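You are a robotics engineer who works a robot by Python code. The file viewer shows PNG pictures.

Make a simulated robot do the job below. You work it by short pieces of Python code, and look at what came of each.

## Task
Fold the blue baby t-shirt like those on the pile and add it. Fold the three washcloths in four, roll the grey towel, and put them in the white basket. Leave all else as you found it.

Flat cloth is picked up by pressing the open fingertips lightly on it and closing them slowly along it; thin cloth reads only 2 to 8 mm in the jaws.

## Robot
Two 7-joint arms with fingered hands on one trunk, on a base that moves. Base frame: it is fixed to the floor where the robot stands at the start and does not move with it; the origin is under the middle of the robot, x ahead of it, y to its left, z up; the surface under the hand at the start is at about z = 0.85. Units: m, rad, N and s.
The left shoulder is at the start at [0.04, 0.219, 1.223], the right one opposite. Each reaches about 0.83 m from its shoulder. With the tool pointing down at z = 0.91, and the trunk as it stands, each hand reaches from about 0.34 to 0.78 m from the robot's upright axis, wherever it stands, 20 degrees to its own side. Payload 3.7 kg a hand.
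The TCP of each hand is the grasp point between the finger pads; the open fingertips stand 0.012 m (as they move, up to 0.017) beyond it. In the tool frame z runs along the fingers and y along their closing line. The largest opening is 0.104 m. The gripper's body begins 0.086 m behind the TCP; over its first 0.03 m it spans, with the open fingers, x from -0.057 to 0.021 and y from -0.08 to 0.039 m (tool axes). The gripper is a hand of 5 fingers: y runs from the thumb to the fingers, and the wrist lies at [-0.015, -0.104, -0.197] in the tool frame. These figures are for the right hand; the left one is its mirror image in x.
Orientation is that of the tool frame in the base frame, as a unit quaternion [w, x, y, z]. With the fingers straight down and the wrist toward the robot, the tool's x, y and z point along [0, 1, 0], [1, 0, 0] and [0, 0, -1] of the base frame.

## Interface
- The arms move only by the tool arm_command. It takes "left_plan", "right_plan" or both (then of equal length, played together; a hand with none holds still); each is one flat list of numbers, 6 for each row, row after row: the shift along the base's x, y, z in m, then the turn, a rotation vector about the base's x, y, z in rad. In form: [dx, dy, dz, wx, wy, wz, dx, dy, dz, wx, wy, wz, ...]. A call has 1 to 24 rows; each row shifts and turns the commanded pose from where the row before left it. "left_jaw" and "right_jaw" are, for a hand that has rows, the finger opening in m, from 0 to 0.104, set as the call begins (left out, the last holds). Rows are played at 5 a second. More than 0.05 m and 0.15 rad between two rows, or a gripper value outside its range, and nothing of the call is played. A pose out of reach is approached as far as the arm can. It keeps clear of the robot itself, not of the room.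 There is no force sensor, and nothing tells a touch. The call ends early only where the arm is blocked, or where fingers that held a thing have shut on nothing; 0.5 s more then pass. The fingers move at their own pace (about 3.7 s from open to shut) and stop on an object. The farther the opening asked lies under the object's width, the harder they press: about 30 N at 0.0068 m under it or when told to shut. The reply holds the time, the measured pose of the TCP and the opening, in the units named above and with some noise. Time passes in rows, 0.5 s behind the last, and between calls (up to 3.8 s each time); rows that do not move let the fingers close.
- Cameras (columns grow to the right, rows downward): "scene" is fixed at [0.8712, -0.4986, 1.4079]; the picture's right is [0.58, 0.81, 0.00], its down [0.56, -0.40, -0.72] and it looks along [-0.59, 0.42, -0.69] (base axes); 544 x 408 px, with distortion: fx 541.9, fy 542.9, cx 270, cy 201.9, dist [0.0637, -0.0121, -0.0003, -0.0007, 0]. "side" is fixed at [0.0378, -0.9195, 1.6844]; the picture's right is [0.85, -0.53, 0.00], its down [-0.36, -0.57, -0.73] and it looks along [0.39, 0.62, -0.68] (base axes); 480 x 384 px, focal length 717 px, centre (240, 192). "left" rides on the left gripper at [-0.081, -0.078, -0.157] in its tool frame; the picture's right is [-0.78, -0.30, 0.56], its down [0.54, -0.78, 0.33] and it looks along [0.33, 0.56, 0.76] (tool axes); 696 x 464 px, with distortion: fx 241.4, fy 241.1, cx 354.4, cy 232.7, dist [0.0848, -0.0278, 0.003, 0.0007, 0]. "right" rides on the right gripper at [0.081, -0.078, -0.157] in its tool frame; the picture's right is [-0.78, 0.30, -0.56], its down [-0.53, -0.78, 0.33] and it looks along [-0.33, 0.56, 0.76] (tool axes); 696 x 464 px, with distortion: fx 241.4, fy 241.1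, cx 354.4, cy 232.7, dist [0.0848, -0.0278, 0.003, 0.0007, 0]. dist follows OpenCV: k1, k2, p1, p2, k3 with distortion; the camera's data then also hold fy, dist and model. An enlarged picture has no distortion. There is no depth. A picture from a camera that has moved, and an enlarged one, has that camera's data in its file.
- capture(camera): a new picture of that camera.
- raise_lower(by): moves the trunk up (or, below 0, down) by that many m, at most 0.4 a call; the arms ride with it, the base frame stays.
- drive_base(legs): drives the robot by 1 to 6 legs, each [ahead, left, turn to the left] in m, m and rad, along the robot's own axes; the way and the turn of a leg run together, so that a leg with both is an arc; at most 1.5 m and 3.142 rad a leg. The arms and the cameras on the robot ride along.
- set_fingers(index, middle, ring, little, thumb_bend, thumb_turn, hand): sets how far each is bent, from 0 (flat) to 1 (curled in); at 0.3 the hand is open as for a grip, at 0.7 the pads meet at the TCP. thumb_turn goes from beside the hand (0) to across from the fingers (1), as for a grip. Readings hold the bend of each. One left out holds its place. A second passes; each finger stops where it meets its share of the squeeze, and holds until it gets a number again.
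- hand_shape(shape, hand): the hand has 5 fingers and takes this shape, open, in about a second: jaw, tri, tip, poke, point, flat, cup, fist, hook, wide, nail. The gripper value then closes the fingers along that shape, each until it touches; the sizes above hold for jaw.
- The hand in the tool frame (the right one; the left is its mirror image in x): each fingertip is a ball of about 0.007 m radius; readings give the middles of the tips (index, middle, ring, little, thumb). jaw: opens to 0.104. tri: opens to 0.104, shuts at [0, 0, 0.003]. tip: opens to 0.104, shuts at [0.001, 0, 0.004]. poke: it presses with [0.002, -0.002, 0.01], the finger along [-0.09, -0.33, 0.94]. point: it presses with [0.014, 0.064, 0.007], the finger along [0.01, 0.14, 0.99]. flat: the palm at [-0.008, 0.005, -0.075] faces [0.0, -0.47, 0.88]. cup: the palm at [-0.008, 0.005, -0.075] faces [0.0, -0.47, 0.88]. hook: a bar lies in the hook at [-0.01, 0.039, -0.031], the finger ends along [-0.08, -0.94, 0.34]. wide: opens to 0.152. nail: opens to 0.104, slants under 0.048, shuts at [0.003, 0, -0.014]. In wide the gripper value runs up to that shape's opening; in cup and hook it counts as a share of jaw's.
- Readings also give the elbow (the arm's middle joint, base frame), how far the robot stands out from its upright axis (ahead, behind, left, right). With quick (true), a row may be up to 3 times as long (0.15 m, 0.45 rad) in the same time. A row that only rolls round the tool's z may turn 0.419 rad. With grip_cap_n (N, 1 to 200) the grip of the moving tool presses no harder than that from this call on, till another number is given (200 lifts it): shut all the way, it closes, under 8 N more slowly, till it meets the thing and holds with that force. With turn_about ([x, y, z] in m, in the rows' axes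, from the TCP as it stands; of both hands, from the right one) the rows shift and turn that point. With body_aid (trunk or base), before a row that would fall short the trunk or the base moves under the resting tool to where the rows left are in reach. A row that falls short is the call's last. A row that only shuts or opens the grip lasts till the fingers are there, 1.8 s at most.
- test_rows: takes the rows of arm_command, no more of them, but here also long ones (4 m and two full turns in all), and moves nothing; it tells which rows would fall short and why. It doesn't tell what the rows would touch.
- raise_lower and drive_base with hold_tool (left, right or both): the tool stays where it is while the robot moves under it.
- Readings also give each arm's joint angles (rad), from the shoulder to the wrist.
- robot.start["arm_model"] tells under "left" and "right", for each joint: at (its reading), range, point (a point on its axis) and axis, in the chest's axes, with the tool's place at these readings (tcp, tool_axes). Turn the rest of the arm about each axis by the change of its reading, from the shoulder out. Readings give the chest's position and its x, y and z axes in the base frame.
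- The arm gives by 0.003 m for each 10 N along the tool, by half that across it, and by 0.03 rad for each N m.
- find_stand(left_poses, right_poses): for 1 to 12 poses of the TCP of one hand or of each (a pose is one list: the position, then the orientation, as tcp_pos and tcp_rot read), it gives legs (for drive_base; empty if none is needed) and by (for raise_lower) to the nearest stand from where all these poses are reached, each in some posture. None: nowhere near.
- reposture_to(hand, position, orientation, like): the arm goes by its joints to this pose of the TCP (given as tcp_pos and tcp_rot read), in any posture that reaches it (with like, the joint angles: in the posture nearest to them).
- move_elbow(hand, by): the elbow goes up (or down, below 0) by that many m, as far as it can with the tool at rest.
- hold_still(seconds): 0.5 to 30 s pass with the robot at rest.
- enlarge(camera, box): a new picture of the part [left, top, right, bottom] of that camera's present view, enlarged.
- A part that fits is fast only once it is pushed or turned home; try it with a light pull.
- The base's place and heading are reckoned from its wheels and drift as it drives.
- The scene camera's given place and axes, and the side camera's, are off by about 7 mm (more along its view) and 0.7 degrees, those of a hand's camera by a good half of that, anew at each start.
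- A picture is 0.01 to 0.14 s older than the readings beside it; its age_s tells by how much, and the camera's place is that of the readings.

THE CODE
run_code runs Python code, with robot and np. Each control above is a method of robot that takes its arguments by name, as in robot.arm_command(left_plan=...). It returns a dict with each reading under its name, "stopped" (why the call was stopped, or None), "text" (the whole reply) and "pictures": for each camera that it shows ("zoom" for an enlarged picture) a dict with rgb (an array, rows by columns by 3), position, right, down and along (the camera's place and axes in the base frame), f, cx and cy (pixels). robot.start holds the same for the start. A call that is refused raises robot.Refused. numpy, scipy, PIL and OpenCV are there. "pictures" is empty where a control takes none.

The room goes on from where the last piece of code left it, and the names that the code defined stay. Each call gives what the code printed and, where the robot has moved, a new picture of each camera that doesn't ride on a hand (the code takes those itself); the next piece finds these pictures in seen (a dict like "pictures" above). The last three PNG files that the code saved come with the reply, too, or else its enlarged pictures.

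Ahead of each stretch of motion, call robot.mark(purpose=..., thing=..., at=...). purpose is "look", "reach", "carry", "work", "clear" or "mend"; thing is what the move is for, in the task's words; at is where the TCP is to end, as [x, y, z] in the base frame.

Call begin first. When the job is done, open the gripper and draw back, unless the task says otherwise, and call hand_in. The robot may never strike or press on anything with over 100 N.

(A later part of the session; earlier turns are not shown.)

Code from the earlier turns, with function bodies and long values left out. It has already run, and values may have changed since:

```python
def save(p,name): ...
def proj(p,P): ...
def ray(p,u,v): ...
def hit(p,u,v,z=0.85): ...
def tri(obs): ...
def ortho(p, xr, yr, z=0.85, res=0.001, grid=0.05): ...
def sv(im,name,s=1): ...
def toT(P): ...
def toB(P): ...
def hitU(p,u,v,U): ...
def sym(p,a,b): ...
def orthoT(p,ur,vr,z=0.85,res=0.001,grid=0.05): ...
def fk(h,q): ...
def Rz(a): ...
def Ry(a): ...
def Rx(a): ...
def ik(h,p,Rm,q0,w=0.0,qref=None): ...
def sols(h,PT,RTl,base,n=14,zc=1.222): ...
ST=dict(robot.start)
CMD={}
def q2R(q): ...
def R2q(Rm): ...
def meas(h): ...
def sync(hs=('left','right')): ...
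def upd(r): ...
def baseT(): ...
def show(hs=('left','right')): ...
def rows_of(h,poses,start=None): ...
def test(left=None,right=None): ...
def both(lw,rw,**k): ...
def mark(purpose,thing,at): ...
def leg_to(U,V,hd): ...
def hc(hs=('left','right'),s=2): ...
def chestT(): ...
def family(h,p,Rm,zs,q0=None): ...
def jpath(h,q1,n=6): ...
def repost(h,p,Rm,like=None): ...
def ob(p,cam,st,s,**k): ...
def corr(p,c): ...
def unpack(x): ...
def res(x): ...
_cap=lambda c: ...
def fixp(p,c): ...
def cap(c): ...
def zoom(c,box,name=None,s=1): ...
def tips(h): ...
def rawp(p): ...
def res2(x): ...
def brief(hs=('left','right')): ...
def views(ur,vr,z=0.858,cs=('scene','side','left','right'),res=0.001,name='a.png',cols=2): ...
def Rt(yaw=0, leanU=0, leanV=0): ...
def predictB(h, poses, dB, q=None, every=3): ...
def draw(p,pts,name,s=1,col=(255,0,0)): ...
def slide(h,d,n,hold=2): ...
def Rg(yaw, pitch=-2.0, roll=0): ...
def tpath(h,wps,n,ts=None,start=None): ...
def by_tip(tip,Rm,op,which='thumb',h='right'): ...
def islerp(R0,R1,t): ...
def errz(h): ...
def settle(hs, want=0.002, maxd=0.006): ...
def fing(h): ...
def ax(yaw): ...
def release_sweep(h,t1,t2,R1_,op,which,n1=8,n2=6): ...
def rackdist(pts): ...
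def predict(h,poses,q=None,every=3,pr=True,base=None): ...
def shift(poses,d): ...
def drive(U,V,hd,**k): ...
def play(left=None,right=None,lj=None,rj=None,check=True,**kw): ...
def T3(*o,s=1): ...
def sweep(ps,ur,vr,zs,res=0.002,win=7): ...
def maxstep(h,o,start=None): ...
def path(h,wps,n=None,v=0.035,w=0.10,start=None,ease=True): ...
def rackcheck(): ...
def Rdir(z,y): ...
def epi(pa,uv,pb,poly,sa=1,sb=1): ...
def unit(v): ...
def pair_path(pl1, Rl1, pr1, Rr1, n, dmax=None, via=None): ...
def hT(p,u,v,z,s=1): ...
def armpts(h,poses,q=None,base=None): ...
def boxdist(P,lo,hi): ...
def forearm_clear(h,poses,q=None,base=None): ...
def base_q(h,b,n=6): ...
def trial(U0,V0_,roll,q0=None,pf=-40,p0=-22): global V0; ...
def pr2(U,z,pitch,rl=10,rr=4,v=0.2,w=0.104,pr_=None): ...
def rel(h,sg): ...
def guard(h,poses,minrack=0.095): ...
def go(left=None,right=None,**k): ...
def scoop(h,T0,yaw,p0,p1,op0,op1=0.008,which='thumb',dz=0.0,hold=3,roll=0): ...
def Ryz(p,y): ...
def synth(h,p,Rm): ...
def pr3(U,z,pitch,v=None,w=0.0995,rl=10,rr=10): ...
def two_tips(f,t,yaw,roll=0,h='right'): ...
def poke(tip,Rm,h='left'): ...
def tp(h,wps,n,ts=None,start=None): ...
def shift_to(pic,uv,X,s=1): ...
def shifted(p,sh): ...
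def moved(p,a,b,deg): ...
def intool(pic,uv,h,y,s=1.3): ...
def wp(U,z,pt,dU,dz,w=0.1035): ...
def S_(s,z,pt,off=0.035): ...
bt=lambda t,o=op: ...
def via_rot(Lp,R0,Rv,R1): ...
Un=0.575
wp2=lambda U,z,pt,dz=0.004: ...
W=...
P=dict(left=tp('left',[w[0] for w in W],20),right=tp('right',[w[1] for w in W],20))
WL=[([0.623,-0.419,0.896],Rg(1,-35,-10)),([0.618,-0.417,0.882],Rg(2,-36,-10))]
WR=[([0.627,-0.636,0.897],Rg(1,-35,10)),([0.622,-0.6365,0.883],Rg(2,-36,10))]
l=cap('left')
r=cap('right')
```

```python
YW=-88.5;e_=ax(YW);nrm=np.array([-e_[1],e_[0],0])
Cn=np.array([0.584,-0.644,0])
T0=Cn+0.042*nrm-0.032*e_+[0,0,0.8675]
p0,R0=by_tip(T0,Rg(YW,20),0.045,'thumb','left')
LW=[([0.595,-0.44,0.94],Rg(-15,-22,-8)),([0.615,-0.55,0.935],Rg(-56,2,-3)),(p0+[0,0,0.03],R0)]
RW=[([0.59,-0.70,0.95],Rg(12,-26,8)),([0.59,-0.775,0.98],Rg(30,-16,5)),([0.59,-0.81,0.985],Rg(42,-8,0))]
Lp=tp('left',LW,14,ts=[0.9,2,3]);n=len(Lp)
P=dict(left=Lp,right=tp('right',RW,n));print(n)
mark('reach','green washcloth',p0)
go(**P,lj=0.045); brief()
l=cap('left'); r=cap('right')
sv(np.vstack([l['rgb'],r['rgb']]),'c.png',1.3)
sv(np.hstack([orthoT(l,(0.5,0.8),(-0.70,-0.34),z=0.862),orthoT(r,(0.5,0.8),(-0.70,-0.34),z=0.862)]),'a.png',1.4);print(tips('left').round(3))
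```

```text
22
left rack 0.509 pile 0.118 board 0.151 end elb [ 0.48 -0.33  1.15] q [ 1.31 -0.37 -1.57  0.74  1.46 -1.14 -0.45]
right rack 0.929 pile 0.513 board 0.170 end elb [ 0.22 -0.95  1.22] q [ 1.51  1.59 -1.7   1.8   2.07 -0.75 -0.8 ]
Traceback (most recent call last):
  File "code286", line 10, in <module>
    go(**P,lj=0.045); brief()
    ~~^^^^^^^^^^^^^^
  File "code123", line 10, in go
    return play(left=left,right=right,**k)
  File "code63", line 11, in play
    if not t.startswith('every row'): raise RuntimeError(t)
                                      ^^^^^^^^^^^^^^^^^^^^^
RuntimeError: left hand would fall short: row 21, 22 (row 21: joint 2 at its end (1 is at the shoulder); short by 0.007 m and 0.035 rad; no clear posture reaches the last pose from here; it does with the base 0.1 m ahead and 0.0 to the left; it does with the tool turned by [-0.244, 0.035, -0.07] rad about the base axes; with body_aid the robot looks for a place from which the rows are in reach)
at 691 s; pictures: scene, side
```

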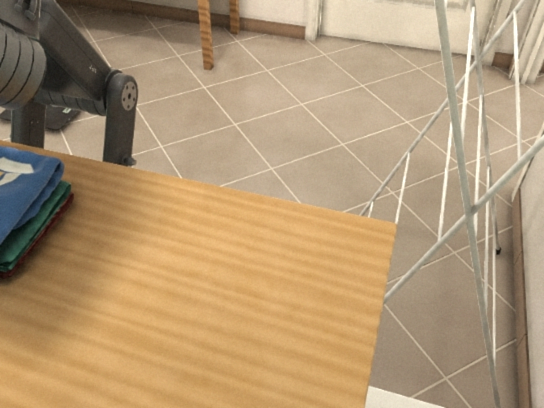

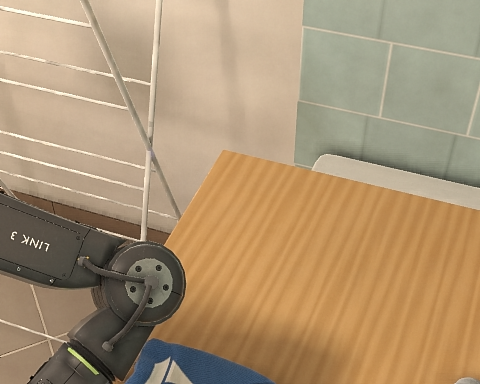

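```python
YW=91.5;Rc=Rg(YW,-33,0);op=0.036
pre=by_tip([0.628,-0.672,0.848],Rc,op,'thumb','right')
RW=[([0.60,-0.685,0.905],Rg(35,-30,8)),([0.62,-0.685,0.89],Rg(68,-30,3)),pre]
Rp=tp('right',RW,13,ts=[33,66,92]);print(len(Rp),test(right=Rp));guard('right',Rp)
A_,q_=armpts('right',Rp)
def SR(V,z,pt,U=0.627): return (np.array([U-0.026*(V+0.63)*1.0,V,z]),Rg(YW,pt))
arc=[by_tip([0.627,-0.639,0.846],Rc,op,'thumb','right'),SR(-0.625,0.878,-30),SR(-0.60,0.92,-20),SR(-0.565,0.952,-8),SR(-0.52,0.962,4),SR(-0.475,0.945,16),SR(-0.445,0.918,24),SR(-0.428,0.886,30)]
A=tp('right',arc,22,start=Rp[-1]);guard('right',Rp+A)
for i in range(0,len(Rp+A),3): print(armpts('right',(Rp+A)[:i+1])[1].round(2))
```

```text
14 every row is in reach
right rack 0.929 pile 0.529 board 0.170 end elb [ 0.4  -0.88  1.19] q [ 1.5   0.94 -2.54  1.7  -2.2  -0.66  2.97]
right rack 0.915 pile 0.285 board 0.154 end elb [ 0.52 -0.64  1.26] q [ 1.71  0.09 -2.18  1.37 -1.21  0.91  2.67]
[ 1.22  1.28 -2.12  2.2  -0.8  -0.87  2.25]
[ 1.3   1.42 -2.05  2.02 -1.37 -0.31  2.75]
[ 1.75  1.25 -2.54  1.97 -1.7  -0.32  2.97]
[ 1.65  1.11 -2.54  1.88 -1.94 -0.42  2.97]
[ 1.53  0.97 -2.54  1.74 -2.14 -0.61  2.97]
[ 1.52  0.9  -2.54  1.73 -2.15 -0.62  2.97]
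[ 1.55  0.89 -2.54  1.76 -2.13 -0.58  2.97]
[ 1.75  0.89 -2.54  1.94 -1.98 -0.25  2.97]
[ 1.55  0.88 -1.84  1.6  -0.81  0.89  1.88]
[ 1.75  0.61 -2.01  1.64 -1.06  0.84  2.33]
[ 1.78  0.32 -2.11  1.54 -1.16  0.87  2.57]
[ 1.74  0.16 -2.16  1.43 -1.2   0.9   2.65]
at 691 s; pictures: scene, side
```

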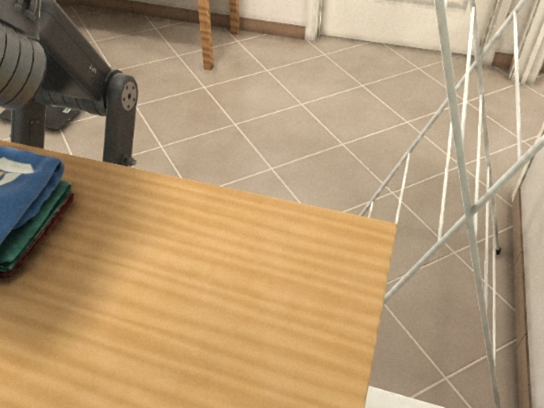

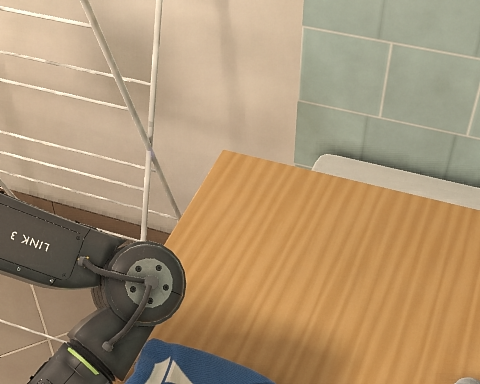

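```python
print(toT(ST['right_elbow']),ST['right_joint angles'])
```

```text
[ 0.315 -0.925  1.166] [1.178, 1.218, -2.114, 2.232, -0.75, -1.038, 2.217]
at 691 s; pictures: none, as the robot has not moved
```

```python
Q=family('right',pre[0],pre[1],[0.95,0.98,1.02,1.06],q0=[0.7,0.6,-1.0,1.3,2.3,-1.3,-0.2])
for q in Q[:3]: predict('right',A,q=q,every=5)
print()
Q2=family('right',pre[0],pre[1],[1.0,1.08,1.15,1.2],q0=[1.0,0.9,-1.5,1.6,-0.8,0.9,2.0])
for q in Q2[1:3]: predict('right',A,q=q,every=5)
```

```text
0.95 q [ 0.55  0.31  0.28  1.01  1.32 -1.98 -1.67] elb [ 0.377 -0.734  0.978] e 0.0001
0.98 q [ 0.54  0.36  0.18  1.01  1.42 -1.92 -1.66] elb [ 0.372 -0.747  0.98 ] e 0.0000
1.02 q [ 0.58  0.66 -0.43  1.01  1.99 -1.6  -1.7 ] elb [ 0.359 -0.82   1.02 ] e 0.0000
1.06 q [ 0.73  0.8  -0.88  1.01  2.34 -1.43 -1.81] elb [ 0.367 -0.85   1.06 ] e 0.0000
0 [ 0.627 -0.64   0.863] elb [ 0.374 -0.727  0.973] q [ 0.54  0.28  0.27  1.04  1.31 -1.96 -1.65] e 0.0000
5 [ 0.627 -0.625  0.875] elb [ 0.371 -0.717  0.968] q [ 0.52  0.25  0.26  1.15  1.3  -1.96 -1.57] e 0.0000
10 [ 0.625 -0.565  0.952] elb [ 0.393 -0.703  0.98 ] q [ 0.6   0.22 -0.03  1.6   1.13 -1.98 -1.09] e 0.0000
15 [ 0.623 -0.47   0.942] elb [ 0.433 -0.65   1.006] q [ 0.76  0.09 -0.5   1.58  0.8  -1.97 -0.81] e 0.0000
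20 [ 0.622 -0.431  0.894] elb [ 0.437 -0.613  1.01 ] q [ 0.78 -0.02 -0.7   1.4   0.62 -1.9  -0.77] e 0.0000
21 [ 0.622 -0.428  0.886] elb [ 0.436 -0.61   1.01 ] q [ 0.78 -0.03 -0.72  1.37  0.6  -1.89 -0.77] e 0.0000
right rack 0.915 worst err 0.0000 lowest elbow over board 0.97 end elb [ 0.436 -0.61   1.01 ] q [ 0.78 -0.03 -0.72  1.37  0.6  -1.89 -0.77]
0 [ 0.627 -0.64   0.863] elb [ 0.369 -0.741  0.976] q [ 0.52  0.34  0.18  1.04  1.41 -1.91 -1.64] e 0.0000
5 [ 0.627 -0.625  0.875] elb [ 0.366 -0.733  0.97 ] q [ 0.5   0.31  0.17  1.15  1.39 -1.9  -1.55] e 0.0000
10 [ 0.625 -0.565  0.952] elb [ 0.393 -0.71   0.981] q [ 0.6   0.25 -0.06  1.6   1.16 -1.95 -1.08] e 0.0000
15 [ 0.623 -0.47   0.942] elb [ 0.433 -0.65   1.006] q [ 0.76  0.09 -0.5   1.58  0.8  -1.97 -0.81] e 0.0000
20 [ 0.622 -0.431  0.894] elb [ 0.437 -0.613  1.01 ] q [ 0.78 -0.02 -0.7   1.4   0.62 -1.9  -0.77] e 0.0000
21 [ 0.622 -0.428  0.886] elb [ 0.436 -0.61   1.01 ] q [ 0.78 -0.03 -0.72  1.37  0.6  -1.89 -0.77] e 0.0000
right rack 0.915 worst err 0.0000 lowest elbow over board 0.97 end elb [ 0.436 -0.61   1.01 ] q [ 0.78 -0.03 -0.72  1.37  0.6  -1.89 -0.77]
0 [ 0.627 -0.64   0.863] elb [ 0.358 -0.817  1.016] q [ 0.57  0.65 -0.43  1.04  1.98 -1.57 -1.68] e 0.0000
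5 [ 0.627 -0.625  0.875] elb [ 0.354 -0.82   1.017] q [ 0.56  0.66 -0.45  1.15  1.96 -1.52 -1.59] e 0.0000
10 [ 0.625 -0.565  0.952] elb [ 0.392 -0.823  1.053] q [ 0.77  0.68 -0.63  1.6   1.63 -1.47 -0.99] e 0.0000
15 [ 0.623 -0.47   0.942] elb [ 0.465 -0.731  1.074] q [ 1.01  0.37 -0.96  1.58  1.23 -1.63 -0.59] e 0.0000
20 [ 0.622 -0.431  0.894] elb [ 0.479 -0.67   1.071] q [ 1.04  0.18 -1.14  1.4   1.06 -1.64 -0.53] e 0.0000
21 [ 0.622 -0.428  0.886] elb [ 0.479 -0.664  1.07 ] q [ 1.04  0.16 -1.15  1.37  1.05 -1.64 -0.53] e 0.0000
right rack 0.915 worst err 0.0000 lowest elbow over board 1.01 end elb [ 0.479 -0.664  1.07 ] q [ 1.04  0.16 -1.15  1.37  1.05 -1.64 -0.53]

1.0 q [ 0.54  0.55 -0.18  1.01 -1.37  1.72  1.48] elb [ 0.36  -0.795  1.   ] e 0.0000
1.08 q [ 0.83  0.85 -1.11  1.01 -0.64  1.38  1.26] elb [ 0.375 -0.858  1.08 ] e 0.0000
1.15 q [ 1.27  0.85 -2.01  1.01 -0.01  1.28  0.96] elb [ 0.414 -0.859  1.15 ] e 0.0000
1.2 q [ 1.48  0.72 -2.54  1.01  0.41  1.32  0.74] elb [ 0.446 -0.834  1.186] e 0.0000
0 [ 0.627 -0.64   0.863] elb [ 0.375 -0.857  1.078] q [ 0.83  0.84 -1.11  1.04 -0.64  1.34  1.28] e 0.0000
5 [ 0.627 -0.625  0.875] elb [ 0.373 -0.863  1.086] q [ 0.85  0.87 -1.13  1.15 -0.68  1.26  1.36] e 0.0000
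10 [ 0.625 -0.565  0.952] elb [ 0.405 -0.866  1.148] q [ 1.19  0.89 -1.31  1.6  -1.13  1.09  2.05] e 0.0000
15 [ 0.623 -0.47   0.942] elb [ 0.489 -0.763  1.179] q [ 1.41  0.49 -1.55  1.58 -1.54  1.22  2.61] e 0.0000
20 [ 0.622 -0.431  0.894] elb [ 0.511 -0.687  1.168] q [ 1.4   0.24 -1.67  1.4  -1.66  1.27  2.72] e 0.0000
21 [ 0.622 -0.428  0.886] elb [ 0.511 -0.679  1.165] q [ 1.39  0.21 -1.68  1.37 -1.67  1.28  2.72] e 0.0000
right rack 0.915 worst err 0.0000 lowest elbow over board 1.08 end elb [ 0.511 -0.679  1.165] q [ 1.39  0.21 -1.68  1.37 -1.67  1.28  2.72]
0 [ 0.627 -0.64   0.863] elb [ 0.415 -0.858  1.15 ] q [ 1.27  0.84 -2.    1.04 -0.01  1.24  0.96] e 0.0000
5 [ 0.627 -0.625  0.875] elb [ 0.415 -0.862  1.165] q [ 1.34  0.86 -2.03  1.15 -0.05  1.14  1.02] e 0.0000
10 [ 0.625 -0.565  0.952] elb [ 0.436 -0.842  1.279] q [ 1.86  0.77 -2.32  1.6  -0.38  0.74  1.59] e 0.0000
15 [ 0.623 -0.47   0.942] elb [ 0.489 -0.673  1.355] q [ 2.05  0.17 -2.54  1.58 -0.49  0.58  2.12] e 0.0000
20 [ 0.622 -0.431  0.894] elb [ 0.504 -0.595  1.318] q [ 1.93 -0.08 -2.54  1.4  -0.69  0.66  2.41] e 0.0000
21 [ 0.622 -0.428  0.886] elb [ 0.505 -0.588  1.31 ] q [ 1.9  -0.1  -2.54  1.37 -0.71  0.67  2.44] e 0.0000
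right rack 0.915 worst err 0.0000 lowest elbow over board 1.15 end elb [ 0.505 -0.588  1.31 ] q [ 1.9  -0.1  -2.54  1.37 -0.71  0.67  2.44]
at 691 s; pictures: none, as the robot has not moved
```

```python
RW=[([0.605,-0.675,0.925],Rg(14,-16,5)),([0.625,-0.70,0.925],Rg(48,-6,0)),([0.63,-0.69,0.90],Rg(78,-17,0)),pre]
Rp=tp('right',RW,16,ts=[25,60,92,113]);print(len(Rp),test(right=Rp));q=predict('right',Rp,every=2);predict('right',A,q=q,every=5)
```

```text
19 every row is in reach
0 [ 0.594 -0.65   0.906] elb [ 0.308 -0.93   1.179] q [ 1.25  1.26 -2.11  2.24 -0.63 -0.93  2.15] e 0.0000
2 [ 0.599 -0.663  0.918] elb [ 0.294 -0.937  1.203] q [ 1.45  1.33 -2.14  2.25 -0.25 -0.71  1.87] e 0.0000
4 [ 0.605 -0.675  0.925] elb [ 0.292 -0.938  1.221] q [ 1.68  1.34 -2.24  2.19  0.16 -0.53  1.5 ] e 0.0000
6 [ 0.614 -0.688  0.925] elb [ 0.308 -0.932  1.253] q [ 1.99  1.26 -2.54  2.07  0.5  -0.31  1.12] e 0.0001
8 [ 0.622 -0.698  0.925] elb [ 0.316 -0.929  1.248] q [ 1.91  1.25 -2.38  1.91  1.64 -0.31 -0.2 ] e 0.0003
10 [ 0.627 -0.699  0.923] elb [ 0.326 -0.926  1.227] q [ 1.67  1.23 -2.09  1.73  2.2  -0.54 -0.91] e 0.0001
12 [ 0.629 -0.695  0.912] elb [ 0.341 -0.919  1.204] q [ 1.47  1.18 -1.9   1.55  2.51 -0.74 -1.41] e 0.0000
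14 [ 0.63  -0.689  0.898] elb [ 0.358 -0.907  1.183] q [ 1.34  1.1  -1.81  1.38  2.67 -0.93 -1.72] e 0.0000
16 [ 0.629 -0.672  0.881] elb [ 0.379 -0.889  1.156] q [ 1.22  1.   -1.74  1.2   2.8  -1.11 -1.93] e 0.0000
18 [ 0.627 -0.652  0.864] elb [ 0.394 -0.865  1.119] q [ 1.07  0.88 -1.59  1.01  2.83 -1.3  -2.03] e 0.0000
right rack 0.929 worst err 0.0003 lowest elbow over board 1.12 end elb [ 0.394 -0.865  1.119] q [ 1.07  0.88 -1.59  1.01  2.83 -1.3  -2.03]
0 [ 0.627 -0.64   0.863] elb [ 0.394 -0.864  1.118] q [ 1.07  0.88 -1.59  1.04  2.83 -1.26 -2.02] e 0.0000
5 [ 0.627 -0.625  0.875] elb [ 0.394 -0.869  1.129] q [ 1.11  0.9  -1.61  1.15  2.79 -1.17 -1.95] e 0.0000
10 [ 0.625 -0.565  0.952] elb [ 0.419 -0.865  1.216] q [ 1.56  0.88 -1.85  1.6   2.34 -0.88 -1.27] e 0.0000
15 [ 0.623 -0.47   0.942] elb [ 0.497 -0.739  1.28 ] q [ 1.79  0.4  -2.1   1.58  2.01 -0.85 -0.63] e 0.0000
20 [ 0.622 -0.431  0.894] elb [ 0.517 -0.652  1.264] q [ 1.73  0.11 -2.18  1.4   1.95 -0.9  -0.48] e 0.0000
21 [ 0.622 -0.428  0.886] elb [ 0.518 -0.642  1.259] q [ 1.72  0.08 -2.19  1.37  1.94 -0.9  -0.48] e 0.0000
right rack 0.915 worst err 0.0000 lowest elbow over board 1.12 end elb [ 0.518 -0.642  1.259] q [ 1.72  0.08 -2.19  1.37  1.94 -0.9  -0.48]
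at 691 s; pictures: scene, side
```

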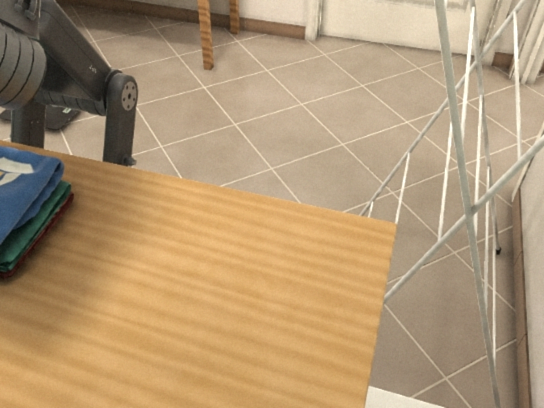

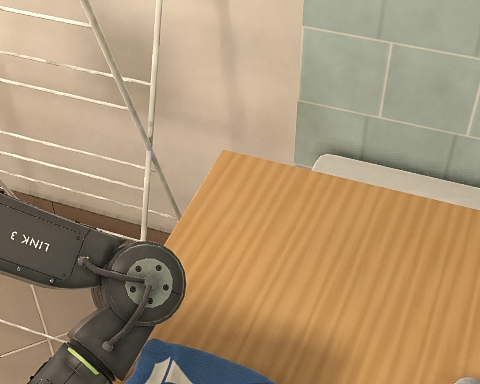

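```python
mark('reach','green washcloth',[0.627,-0.62,0.868])
upd(robot.move_elbow(hand='right',by=-0.11));print(toT(ST['right_elbow']),ST['right_joint angles'])
RW=[([0.605,-0.675,0.925],Rg(14,-17,5)),([0.625,-0.70,0.925],Rg(48,-8,0)),([0.63,-0.69,0.90],Rg(78,-18,0)),pre]
Rp=tp('right',RW,16,ts=[25,60,92,113]);q=predict('right',Rp,every=3)
LW=[([0.60,-0.385,0.96],Rg(-8,-26,-12)),([0.66,-0.30,1.01],Rg(-35,-8,-15))]
Lp=tp('left',LW,len(Rp))
go(left=Lp,right=Rp,rj=op); brief();print(ST['right_joint angles'])
l=cap('left');r=cap('right');zr=zoom('right',[240,190,440,370],'zr.png',1.3);sv(l['rgb'],'l.png',1.4)
sv(np.hstack([orthoT(l,(0.5,0.8),(-0.70,-0.34),z=0.862),orthoT(r,(0.5,0.8),(-0.70,-0.34),z=0.862)]),'a.png',1.4)
```

```text
[ 0.195 -0.906  1.06 ] [-0.152, 1.063, -0.553, 2.225, -0.586, -0.656, 1.627]
0 [ 0.594 -0.65   0.906] elb [ 0.21  -0.916  1.079] q [-0.06  1.13 -0.6   2.24 -0.41 -0.67  1.55] e 0.0000
3 [ 0.602 -0.669  0.923] elb [ 0.244 -0.935  1.136] q [ 0.28  1.3  -0.75  2.23  0.25 -0.64  1.17] e 0.0000
6 [ 0.614 -0.688  0.925] elb [ 0.259 -0.938  1.157] q [ 0.55  1.34 -0.9   2.08  0.89 -0.54  0.46] e 0.0001
9 [ 0.625 -0.7    0.925] elb [ 0.284 -0.929  1.143] q [ 0.67  1.25 -0.88  1.82  1.65 -0.74 -0.52] e 0.0000
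12 [ 0.629 -0.695  0.912] elb [ 0.309 -0.909  1.109] q [ 0.65  1.1  -0.78  1.54  2.   -1.02 -1.15] e 0.0000
15 [ 0.63  -0.681  0.89 ] elb [ 0.335 -0.881  1.077] q [ 0.66  0.94 -0.74  1.29  2.14 -1.27 -1.54] e 0.0000
18 [ 0.627 -0.652  0.864] elb [ 0.364 -0.842  1.048] q [ 0.68  0.76 -0.74  1.    2.23 -1.48 -1.77] e 0.0000
right rack 0.929 worst err 0.0001 lowest elbow over board 1.05 end elb [ 0.364 -0.842  1.048] q [ 0.68  0.76 -0.74  1.    2.23 -1.48 -1.77]
left rack 0.394 pile 0.115 board 0.146 end elb [0.41 0.03 1.29] q [ 1.92  0.85 -2.18  1.87  1.64 -0.36  0.43]
right rack 0.929 pile 0.515 board 0.180 end elb [ 0.36 -0.84  1.05] q [ 0.68  0.76 -0.74  1.    2.23 -1.48 -1.77]
left cmd [0.66, -0.3, 1.01] err [0.5 1.2 1. ] rot [-0.1  0.1  0.3] open 0.0306 tipz [1.0111, 1.0077, 1.0078, 1.0154, 1.0051] [0.58, 0.58, 0.59, 0.58, 0.58, 1.0]
right cmd [0.6275, -0.6523, 0.8644] err [-1.1 -0.8  1. ] rot [ 0.3  0.5 -0.1] open 0.0342 tipz [0.8757, 0.8763, 0.8789, 0.8912, 0.8484] [0.56, 0.56, 0.56, 0.57, 0.57, 1.0]
[0.712, 0.805, -0.85, 1.023, 2.321, -1.44, -1.792]
at 698 s; pictures: scene, side, zr.png, l.png, a.png
```

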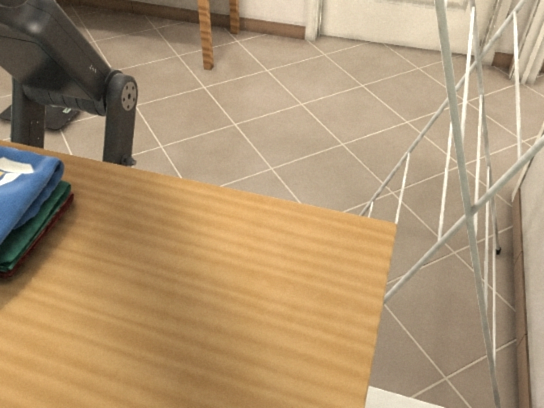

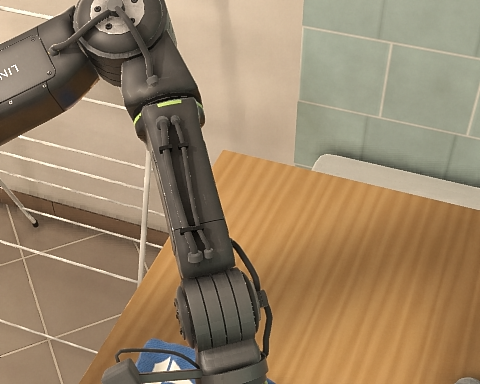

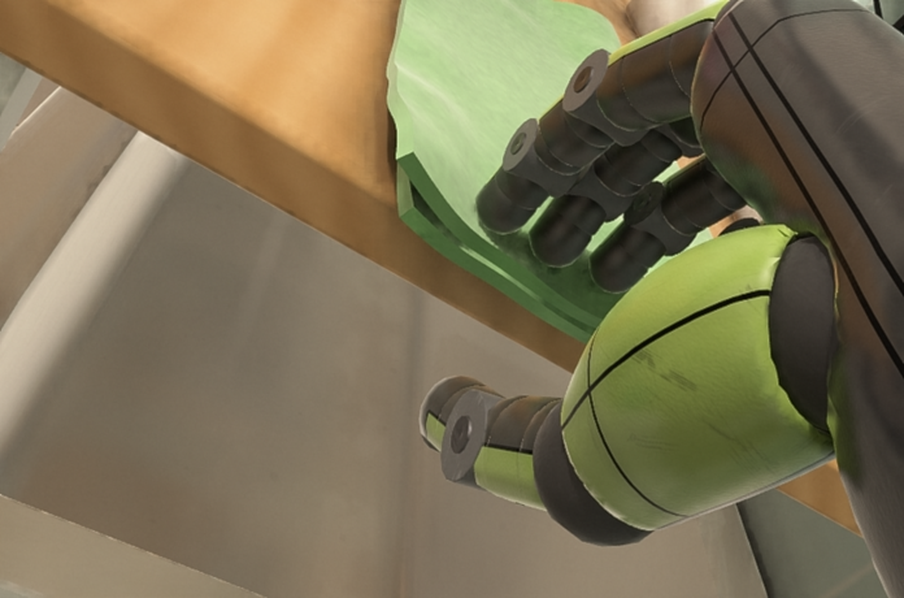

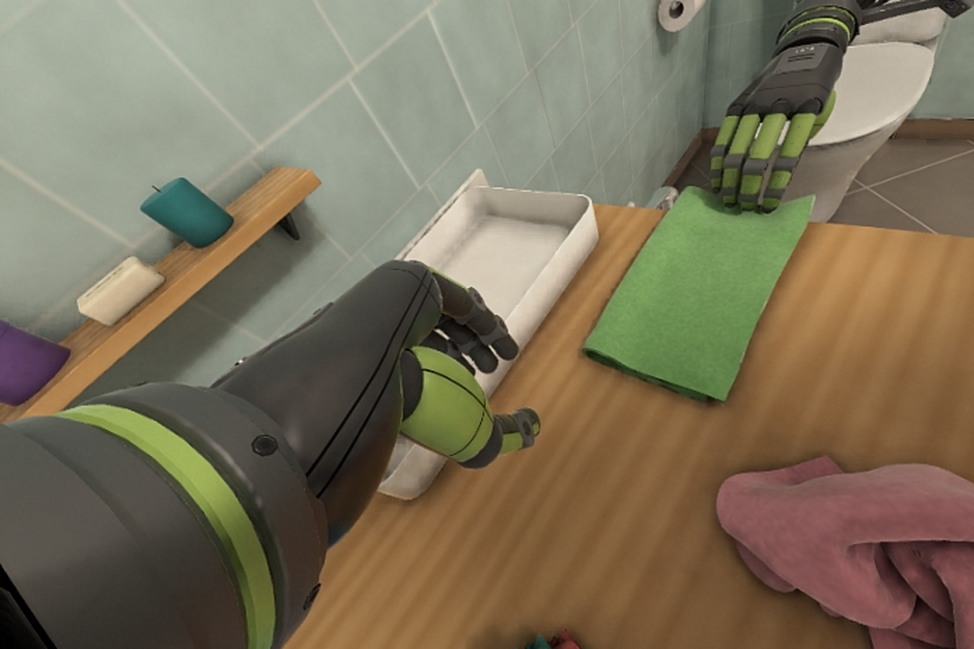

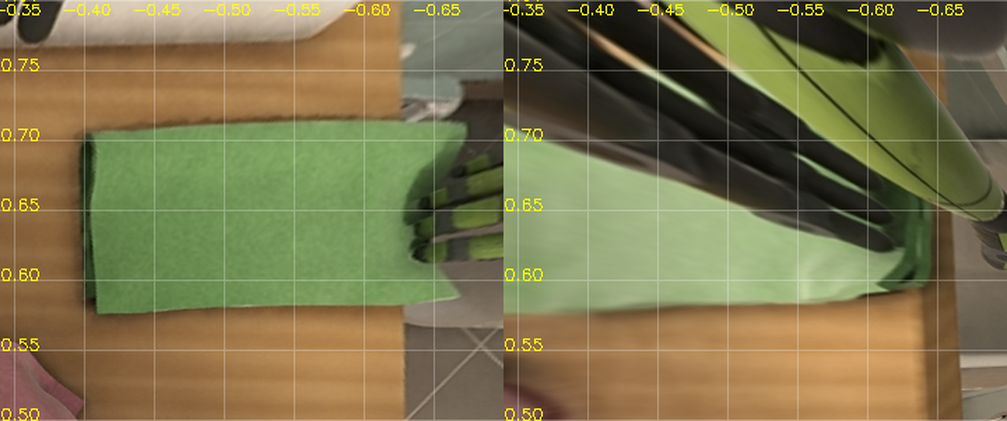

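```python
zr2=zoom('right',[200,150,400,330],'zr.png',1.3)
for uv in [(60,0),(200,85),(380,190)]: print('top edge',hT(zr,*uv,0.855,1.3))
for uv in [(100,110),(400,272),(570,367)]: print('low edge',hT(zr,*uv,0.825,1.3))
o=toT(zr['position']);print(o)
for uv in [(400,215),(450,262),(520,303),(580,340),(412,155)]:
    d=toT(ray(zr,uv[0]/1.3,uv[1]/1.3));print(uv,[(o+d*(Vv-o[1])/d[1]).round(3).tolist() for Vv in (-0.645,-0.65)])
print((proj(zr,toB(tips('right')[4]))*1.3).round(),(proj(zr,toB(tips('right')[0]))*1.3).round())
```

```text
top edge [ 0.507 -0.627  0.855]
top edge [ 0.541 -0.626  0.855]
top edge [ 0.593 -0.622  0.855]
low edge [ 0.524 -0.612  0.825]
low edge [ 0.619 -0.604  0.825]
low edge [ 0.688 -0.6    0.825]
[ 0.546 -0.81   0.957]
(400, 215) [[0.595, -0.645, 0.865], [0.594, -0.65, 0.868]]
(450, 262) [[0.612, -0.645, 0.861], [0.61, -0.65, 0.864]]
(520, 303) [[0.634, -0.645, 0.862], [0.631, -0.65, 0.865]]
(580, 340) [[0.654, -0.645, 0.862], [0.651, -0.65, 0.865]]
(412, 155) [[0.588, -0.645, 0.88], [0.587, -0.65, 0.882]]
[462. 404.] [511. 207.]
at 698 s; pictures: zr.png
```

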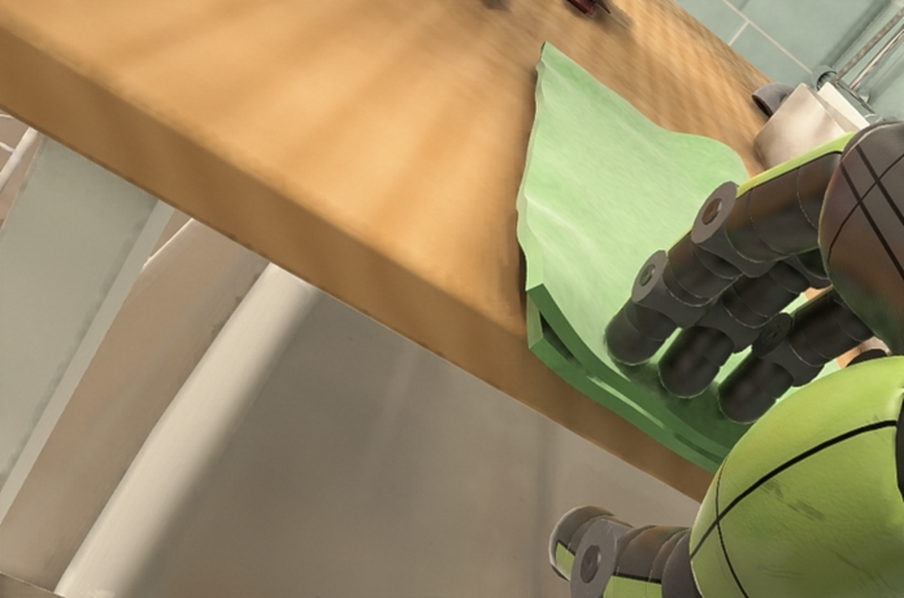

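```python
Rc=Rg(YW,-37,0);op=0.047
btr=lambda t,o:by_tip(t,Rc,o,'thumb','right')
go(right=tp('right',[btr([0.628,-0.664,0.851],0.044),btr([0.627,-0.6395,0.849],op)],5),rj=op);brief(['right'])
z1=zoom('right',[260,210,420,350])
rows=[]
for i in range(7):
    o_=max(op-0.0056*(i+1),0.008);rows.append(btr([0.627,-0.6395+0.0005*i,0.888-(o_+0.015)*0.602],o_))
play(right=rows+[rows[-1]]*2,rj=0.0);brief(['right'])
z2=zoom('right',[260,210,420,350]);sv(np.vstack([z1['rgb'],z2['rgb']]),'c.png',1.2);zl=zoom('left',[450,60,650,220],'zl.png',1.3)
```

```text
right rack 0.928 pile 0.620 board 0.223 end elb [ 0.37 -0.84  1.05] q [ 0.69  0.76 -0.84  1.06  2.35 -1.4  -1.79]
right cmd [0.6264, -0.6166, 0.8701] err [-1.1 -0.6 -0.1] rot [-0.4  0.4  0.1] open 0.0468 tipz [0.8853, 0.8856, 0.8875, 0.8997, 0.8486] [0.52, 0.52, 0.52, 0.52, 0.52, 1.0]
right cmd [0.6268, -0.6291, 0.8835] err [-0.1 -0.6  0.1] rot [-0.4  0.4  0.2] open 0.0 tipz [0.8819, 0.8827, 0.8829, 0.8947, 0.8732] [0.69, 0.69, 0.72, 0.72, 0.7, 1.0]
at 702 s; pictures: scene, side, c.png, zl.png
```

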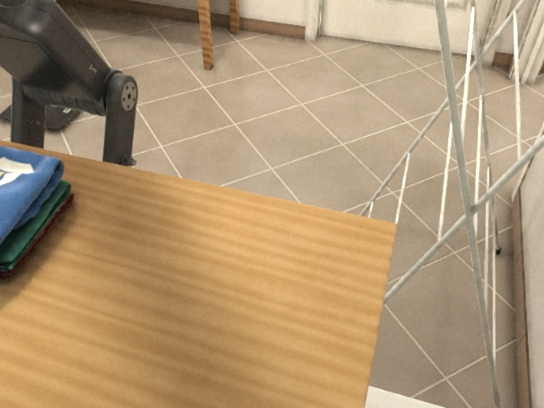

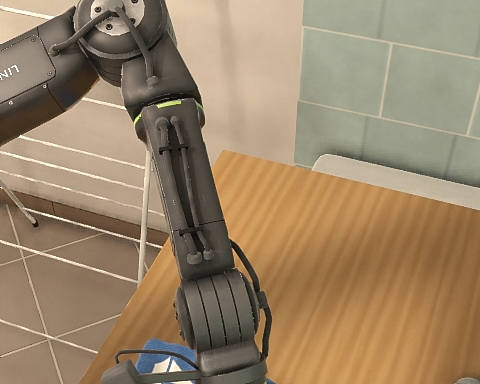

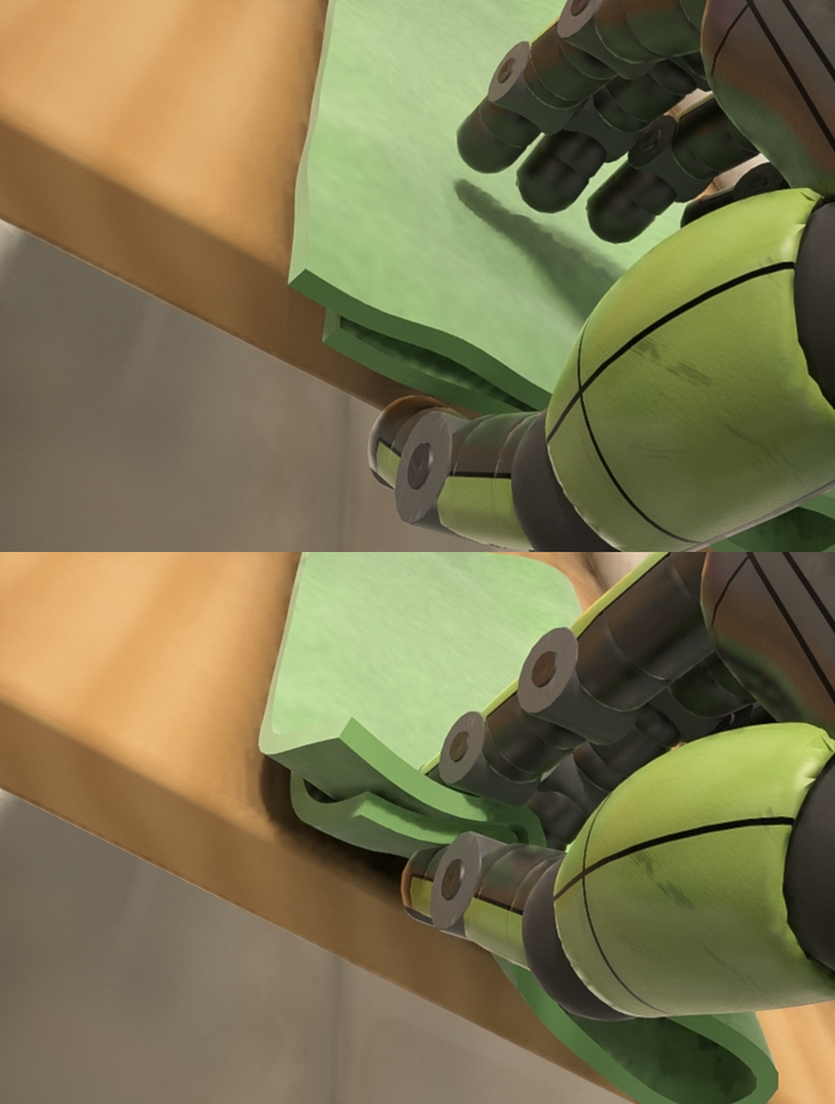

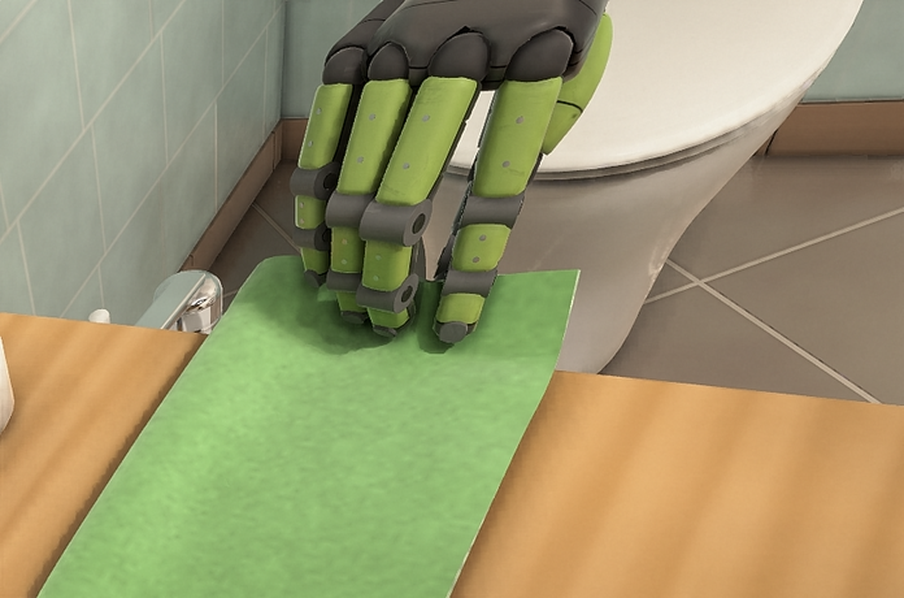

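```python
mark('work','green washcloth',[0.621,-0.428,0.888])
arc=[SR(-0.608,0.922,-26),SR(-0.572,0.955,-13),SR(-0.523,0.967,1),SR(-0.478,0.95,14),SR(-0.447,0.92,24)]
go(right=tp('right',arc,14));brief(['right'])
l=cap('left');r=cap('right');zr=zoom('right',[150,150,450,460],'zr.png',1.3);zl=zoom('left',[400,80,660,330],'zl.png',1.3)
sv(np.hstack([orthoT(l,(0.5,0.8),(-0.64,-0.30),z=0.862),orthoT(r,(0.5,0.8),(-0.64,-0.30),z=0.866)]),'a.png',1.4)
```

```text
right rack 0.928 pile 0.339 board 0.244 end elb [ 0.49 -0.72  1.13] q [ 1.25  0.34 -1.37  1.5   1.36 -1.43 -0.47]
right cmd [0.6222, -0.447, 0.92] err [-0.6 -0.9 -0.6] rot [ 0.   0.3 -0.3] open 0.0 tipz [0.9123, 0.9157, 0.9194, 0.9293, 0.9192] [0.67, 0.71, 0.72, 0.72, 0.7, 1.0]
at 706 s; pictures: scene, side, zr.png, zl.png, a.png
```

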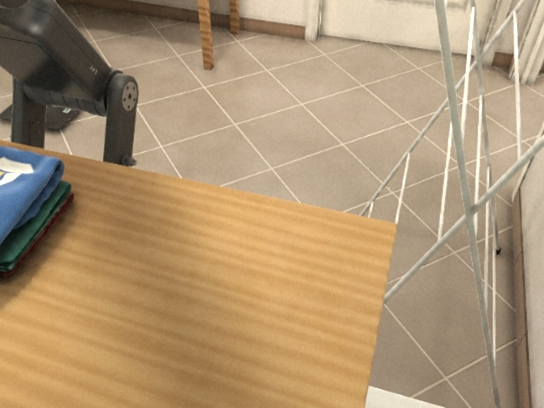

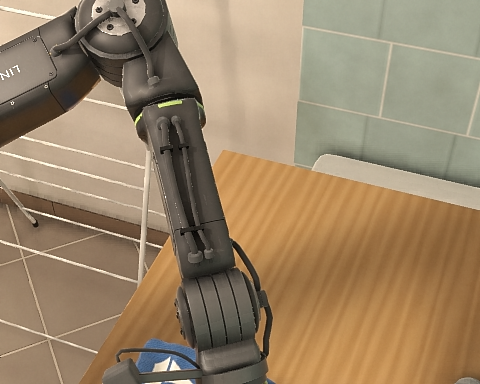

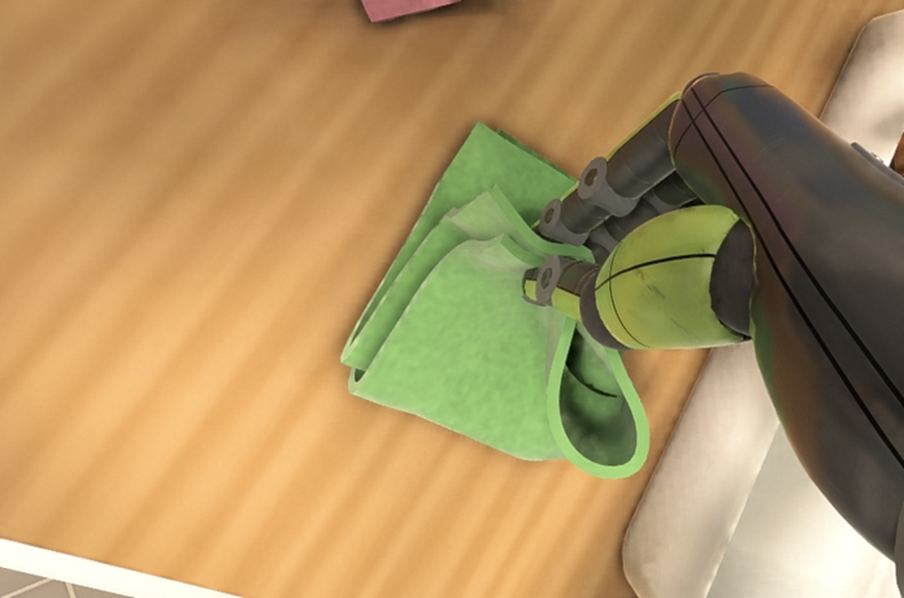

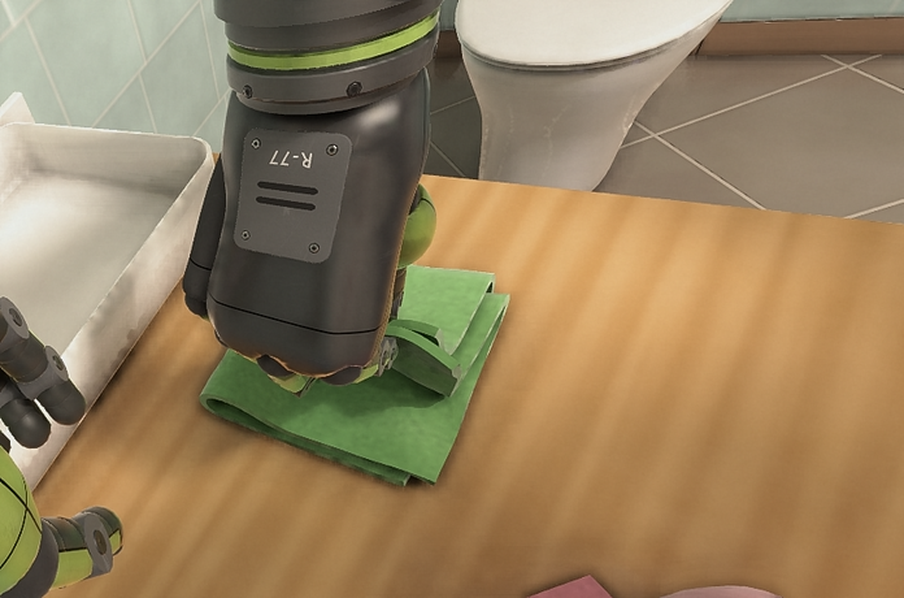

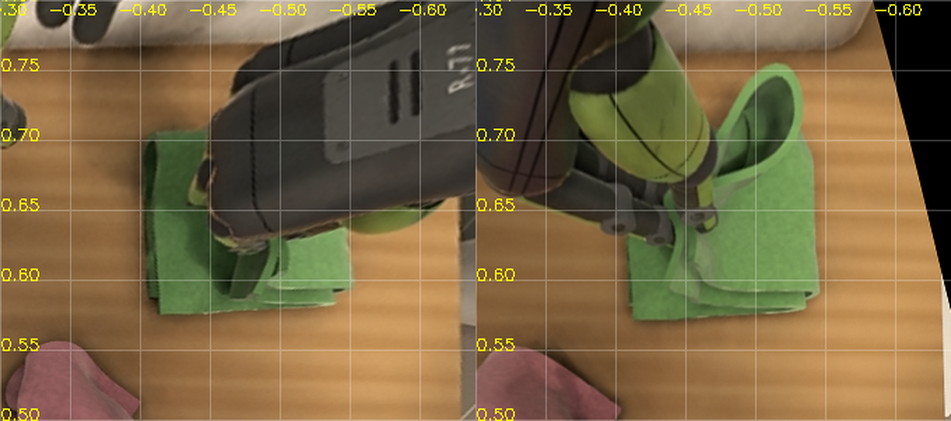

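```python
go(right=tp('right',[([0.620,-0.436,0.903],Rg(YW,29)),([0.618,-0.431,0.889],Rg(YW,33))],4));brief(['right'])
l=cap('left');r=cap('right');zr=zoom('right',[200,180,480,440],'zr.png',1.3);zl=zoom('left',[420,130,620,310],'zl.png',1.3)
sv(np.hstack([orthoT(l,(0.5,0.8),(-0.64,-0.30),z=0.862),orthoT(r,(0.5,0.8),(-0.64,-0.30),z=0.875)]),'a.png',1.4)
```

```text
right rack 0.905 pile 0.279 board 0.258 end elb [ 0.51 -0.67  1.13] q [ 1.28  0.2  -1.51  1.39  1.31 -1.45 -0.41]
right cmd [0.618, -0.431, 0.889] err [-0.4 -0.9 -0.2] rot [-0.1 -0.  -0.2] open 0.0 tipz [0.8813, 0.885, 0.889, 0.8976, 0.8902] [0.67, 0.71, 0.72, 0.72, 0.7, 1.0]
at 707 s; pictures: scene, side, zr.png, zl.png, a.png
```

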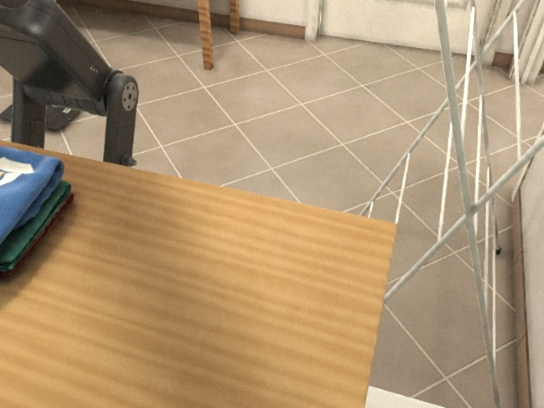

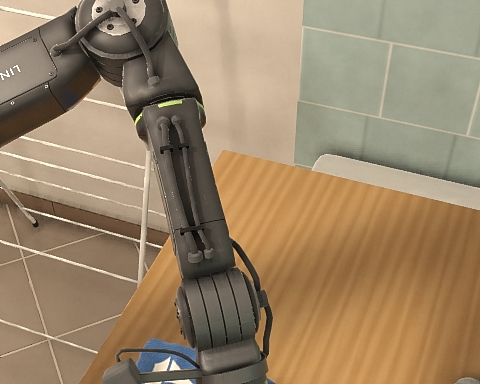

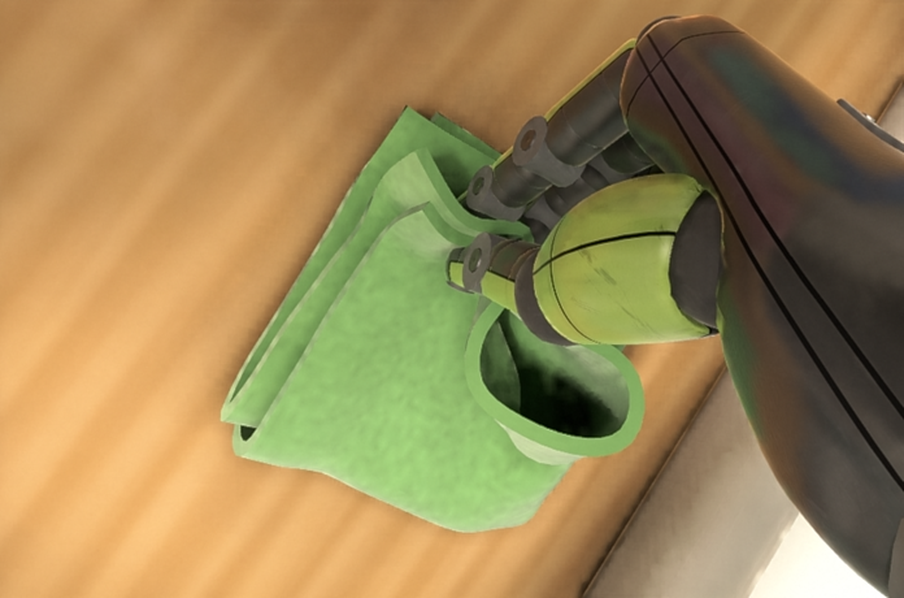

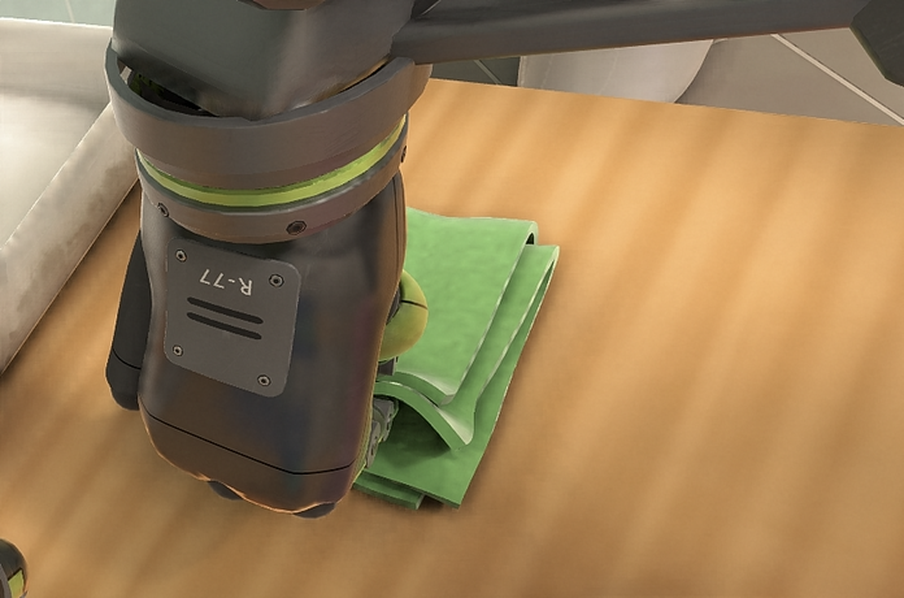

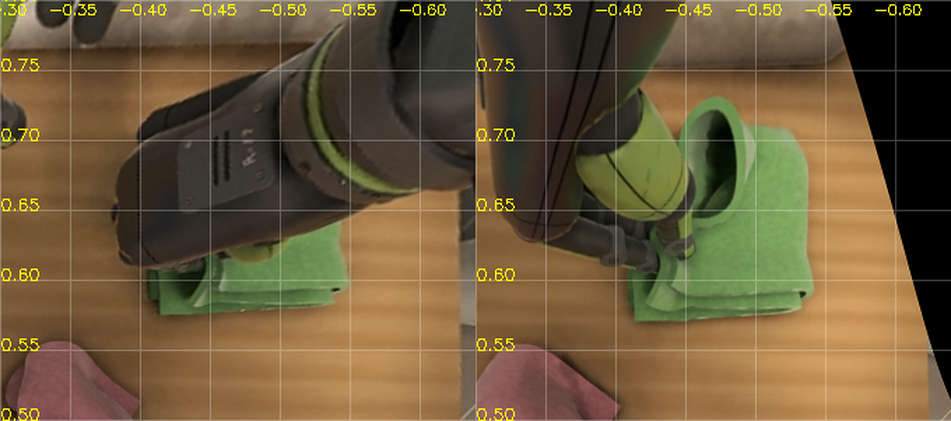

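```python
p,Rm=CMD['right']
rows=[(p+np.array(d),Rm) for d in [(0,0,0.002),(0,0.002,0.004),(0,0.004,0.006),(0,0.008,0.008),(0,0.018,0.010),(0,0.031,0.014),(0,0.044,0.022),(0,0.052,0.034)]]
mark('clear','green washcloth',rows[-1][0])
go(right=rows,rj=0.034);brief(['right'])
l=cap('left');r=cap('right');zr=zoom('right',[180,230,460,464],'zr.png',1.3);zl=zoom('left',[420,130,620,310],'zl.png',1.3)
sv(np.hstack([orthoT(l,(0.5,0.8),(-0.64,-0.30),z=0.87),orthoT(r,(0.5,0.8),(-0.64,-0.30),z=0.875)]),'a.png',1.4)
```

```text
right rack 0.856 pile 0.265 board 0.260 end elb [ 0.51 -0.63  1.15] q [ 1.33  0.06 -1.48  1.28  1.34 -1.51 -0.38]
right cmd [0.618, -0.379, 0.923] err [-0.6 -0.7  0.5] rot [ 0.   0.  -0.2] open 0.0345 tipz [0.9072, 0.9077, 0.9103, 0.9201, 0.9351] [0.57, 0.57, 0.57, 0.57, 0.56, 1.0]
at 709 s; pictures: scene, side, zr.png, zl.png, a.png
```

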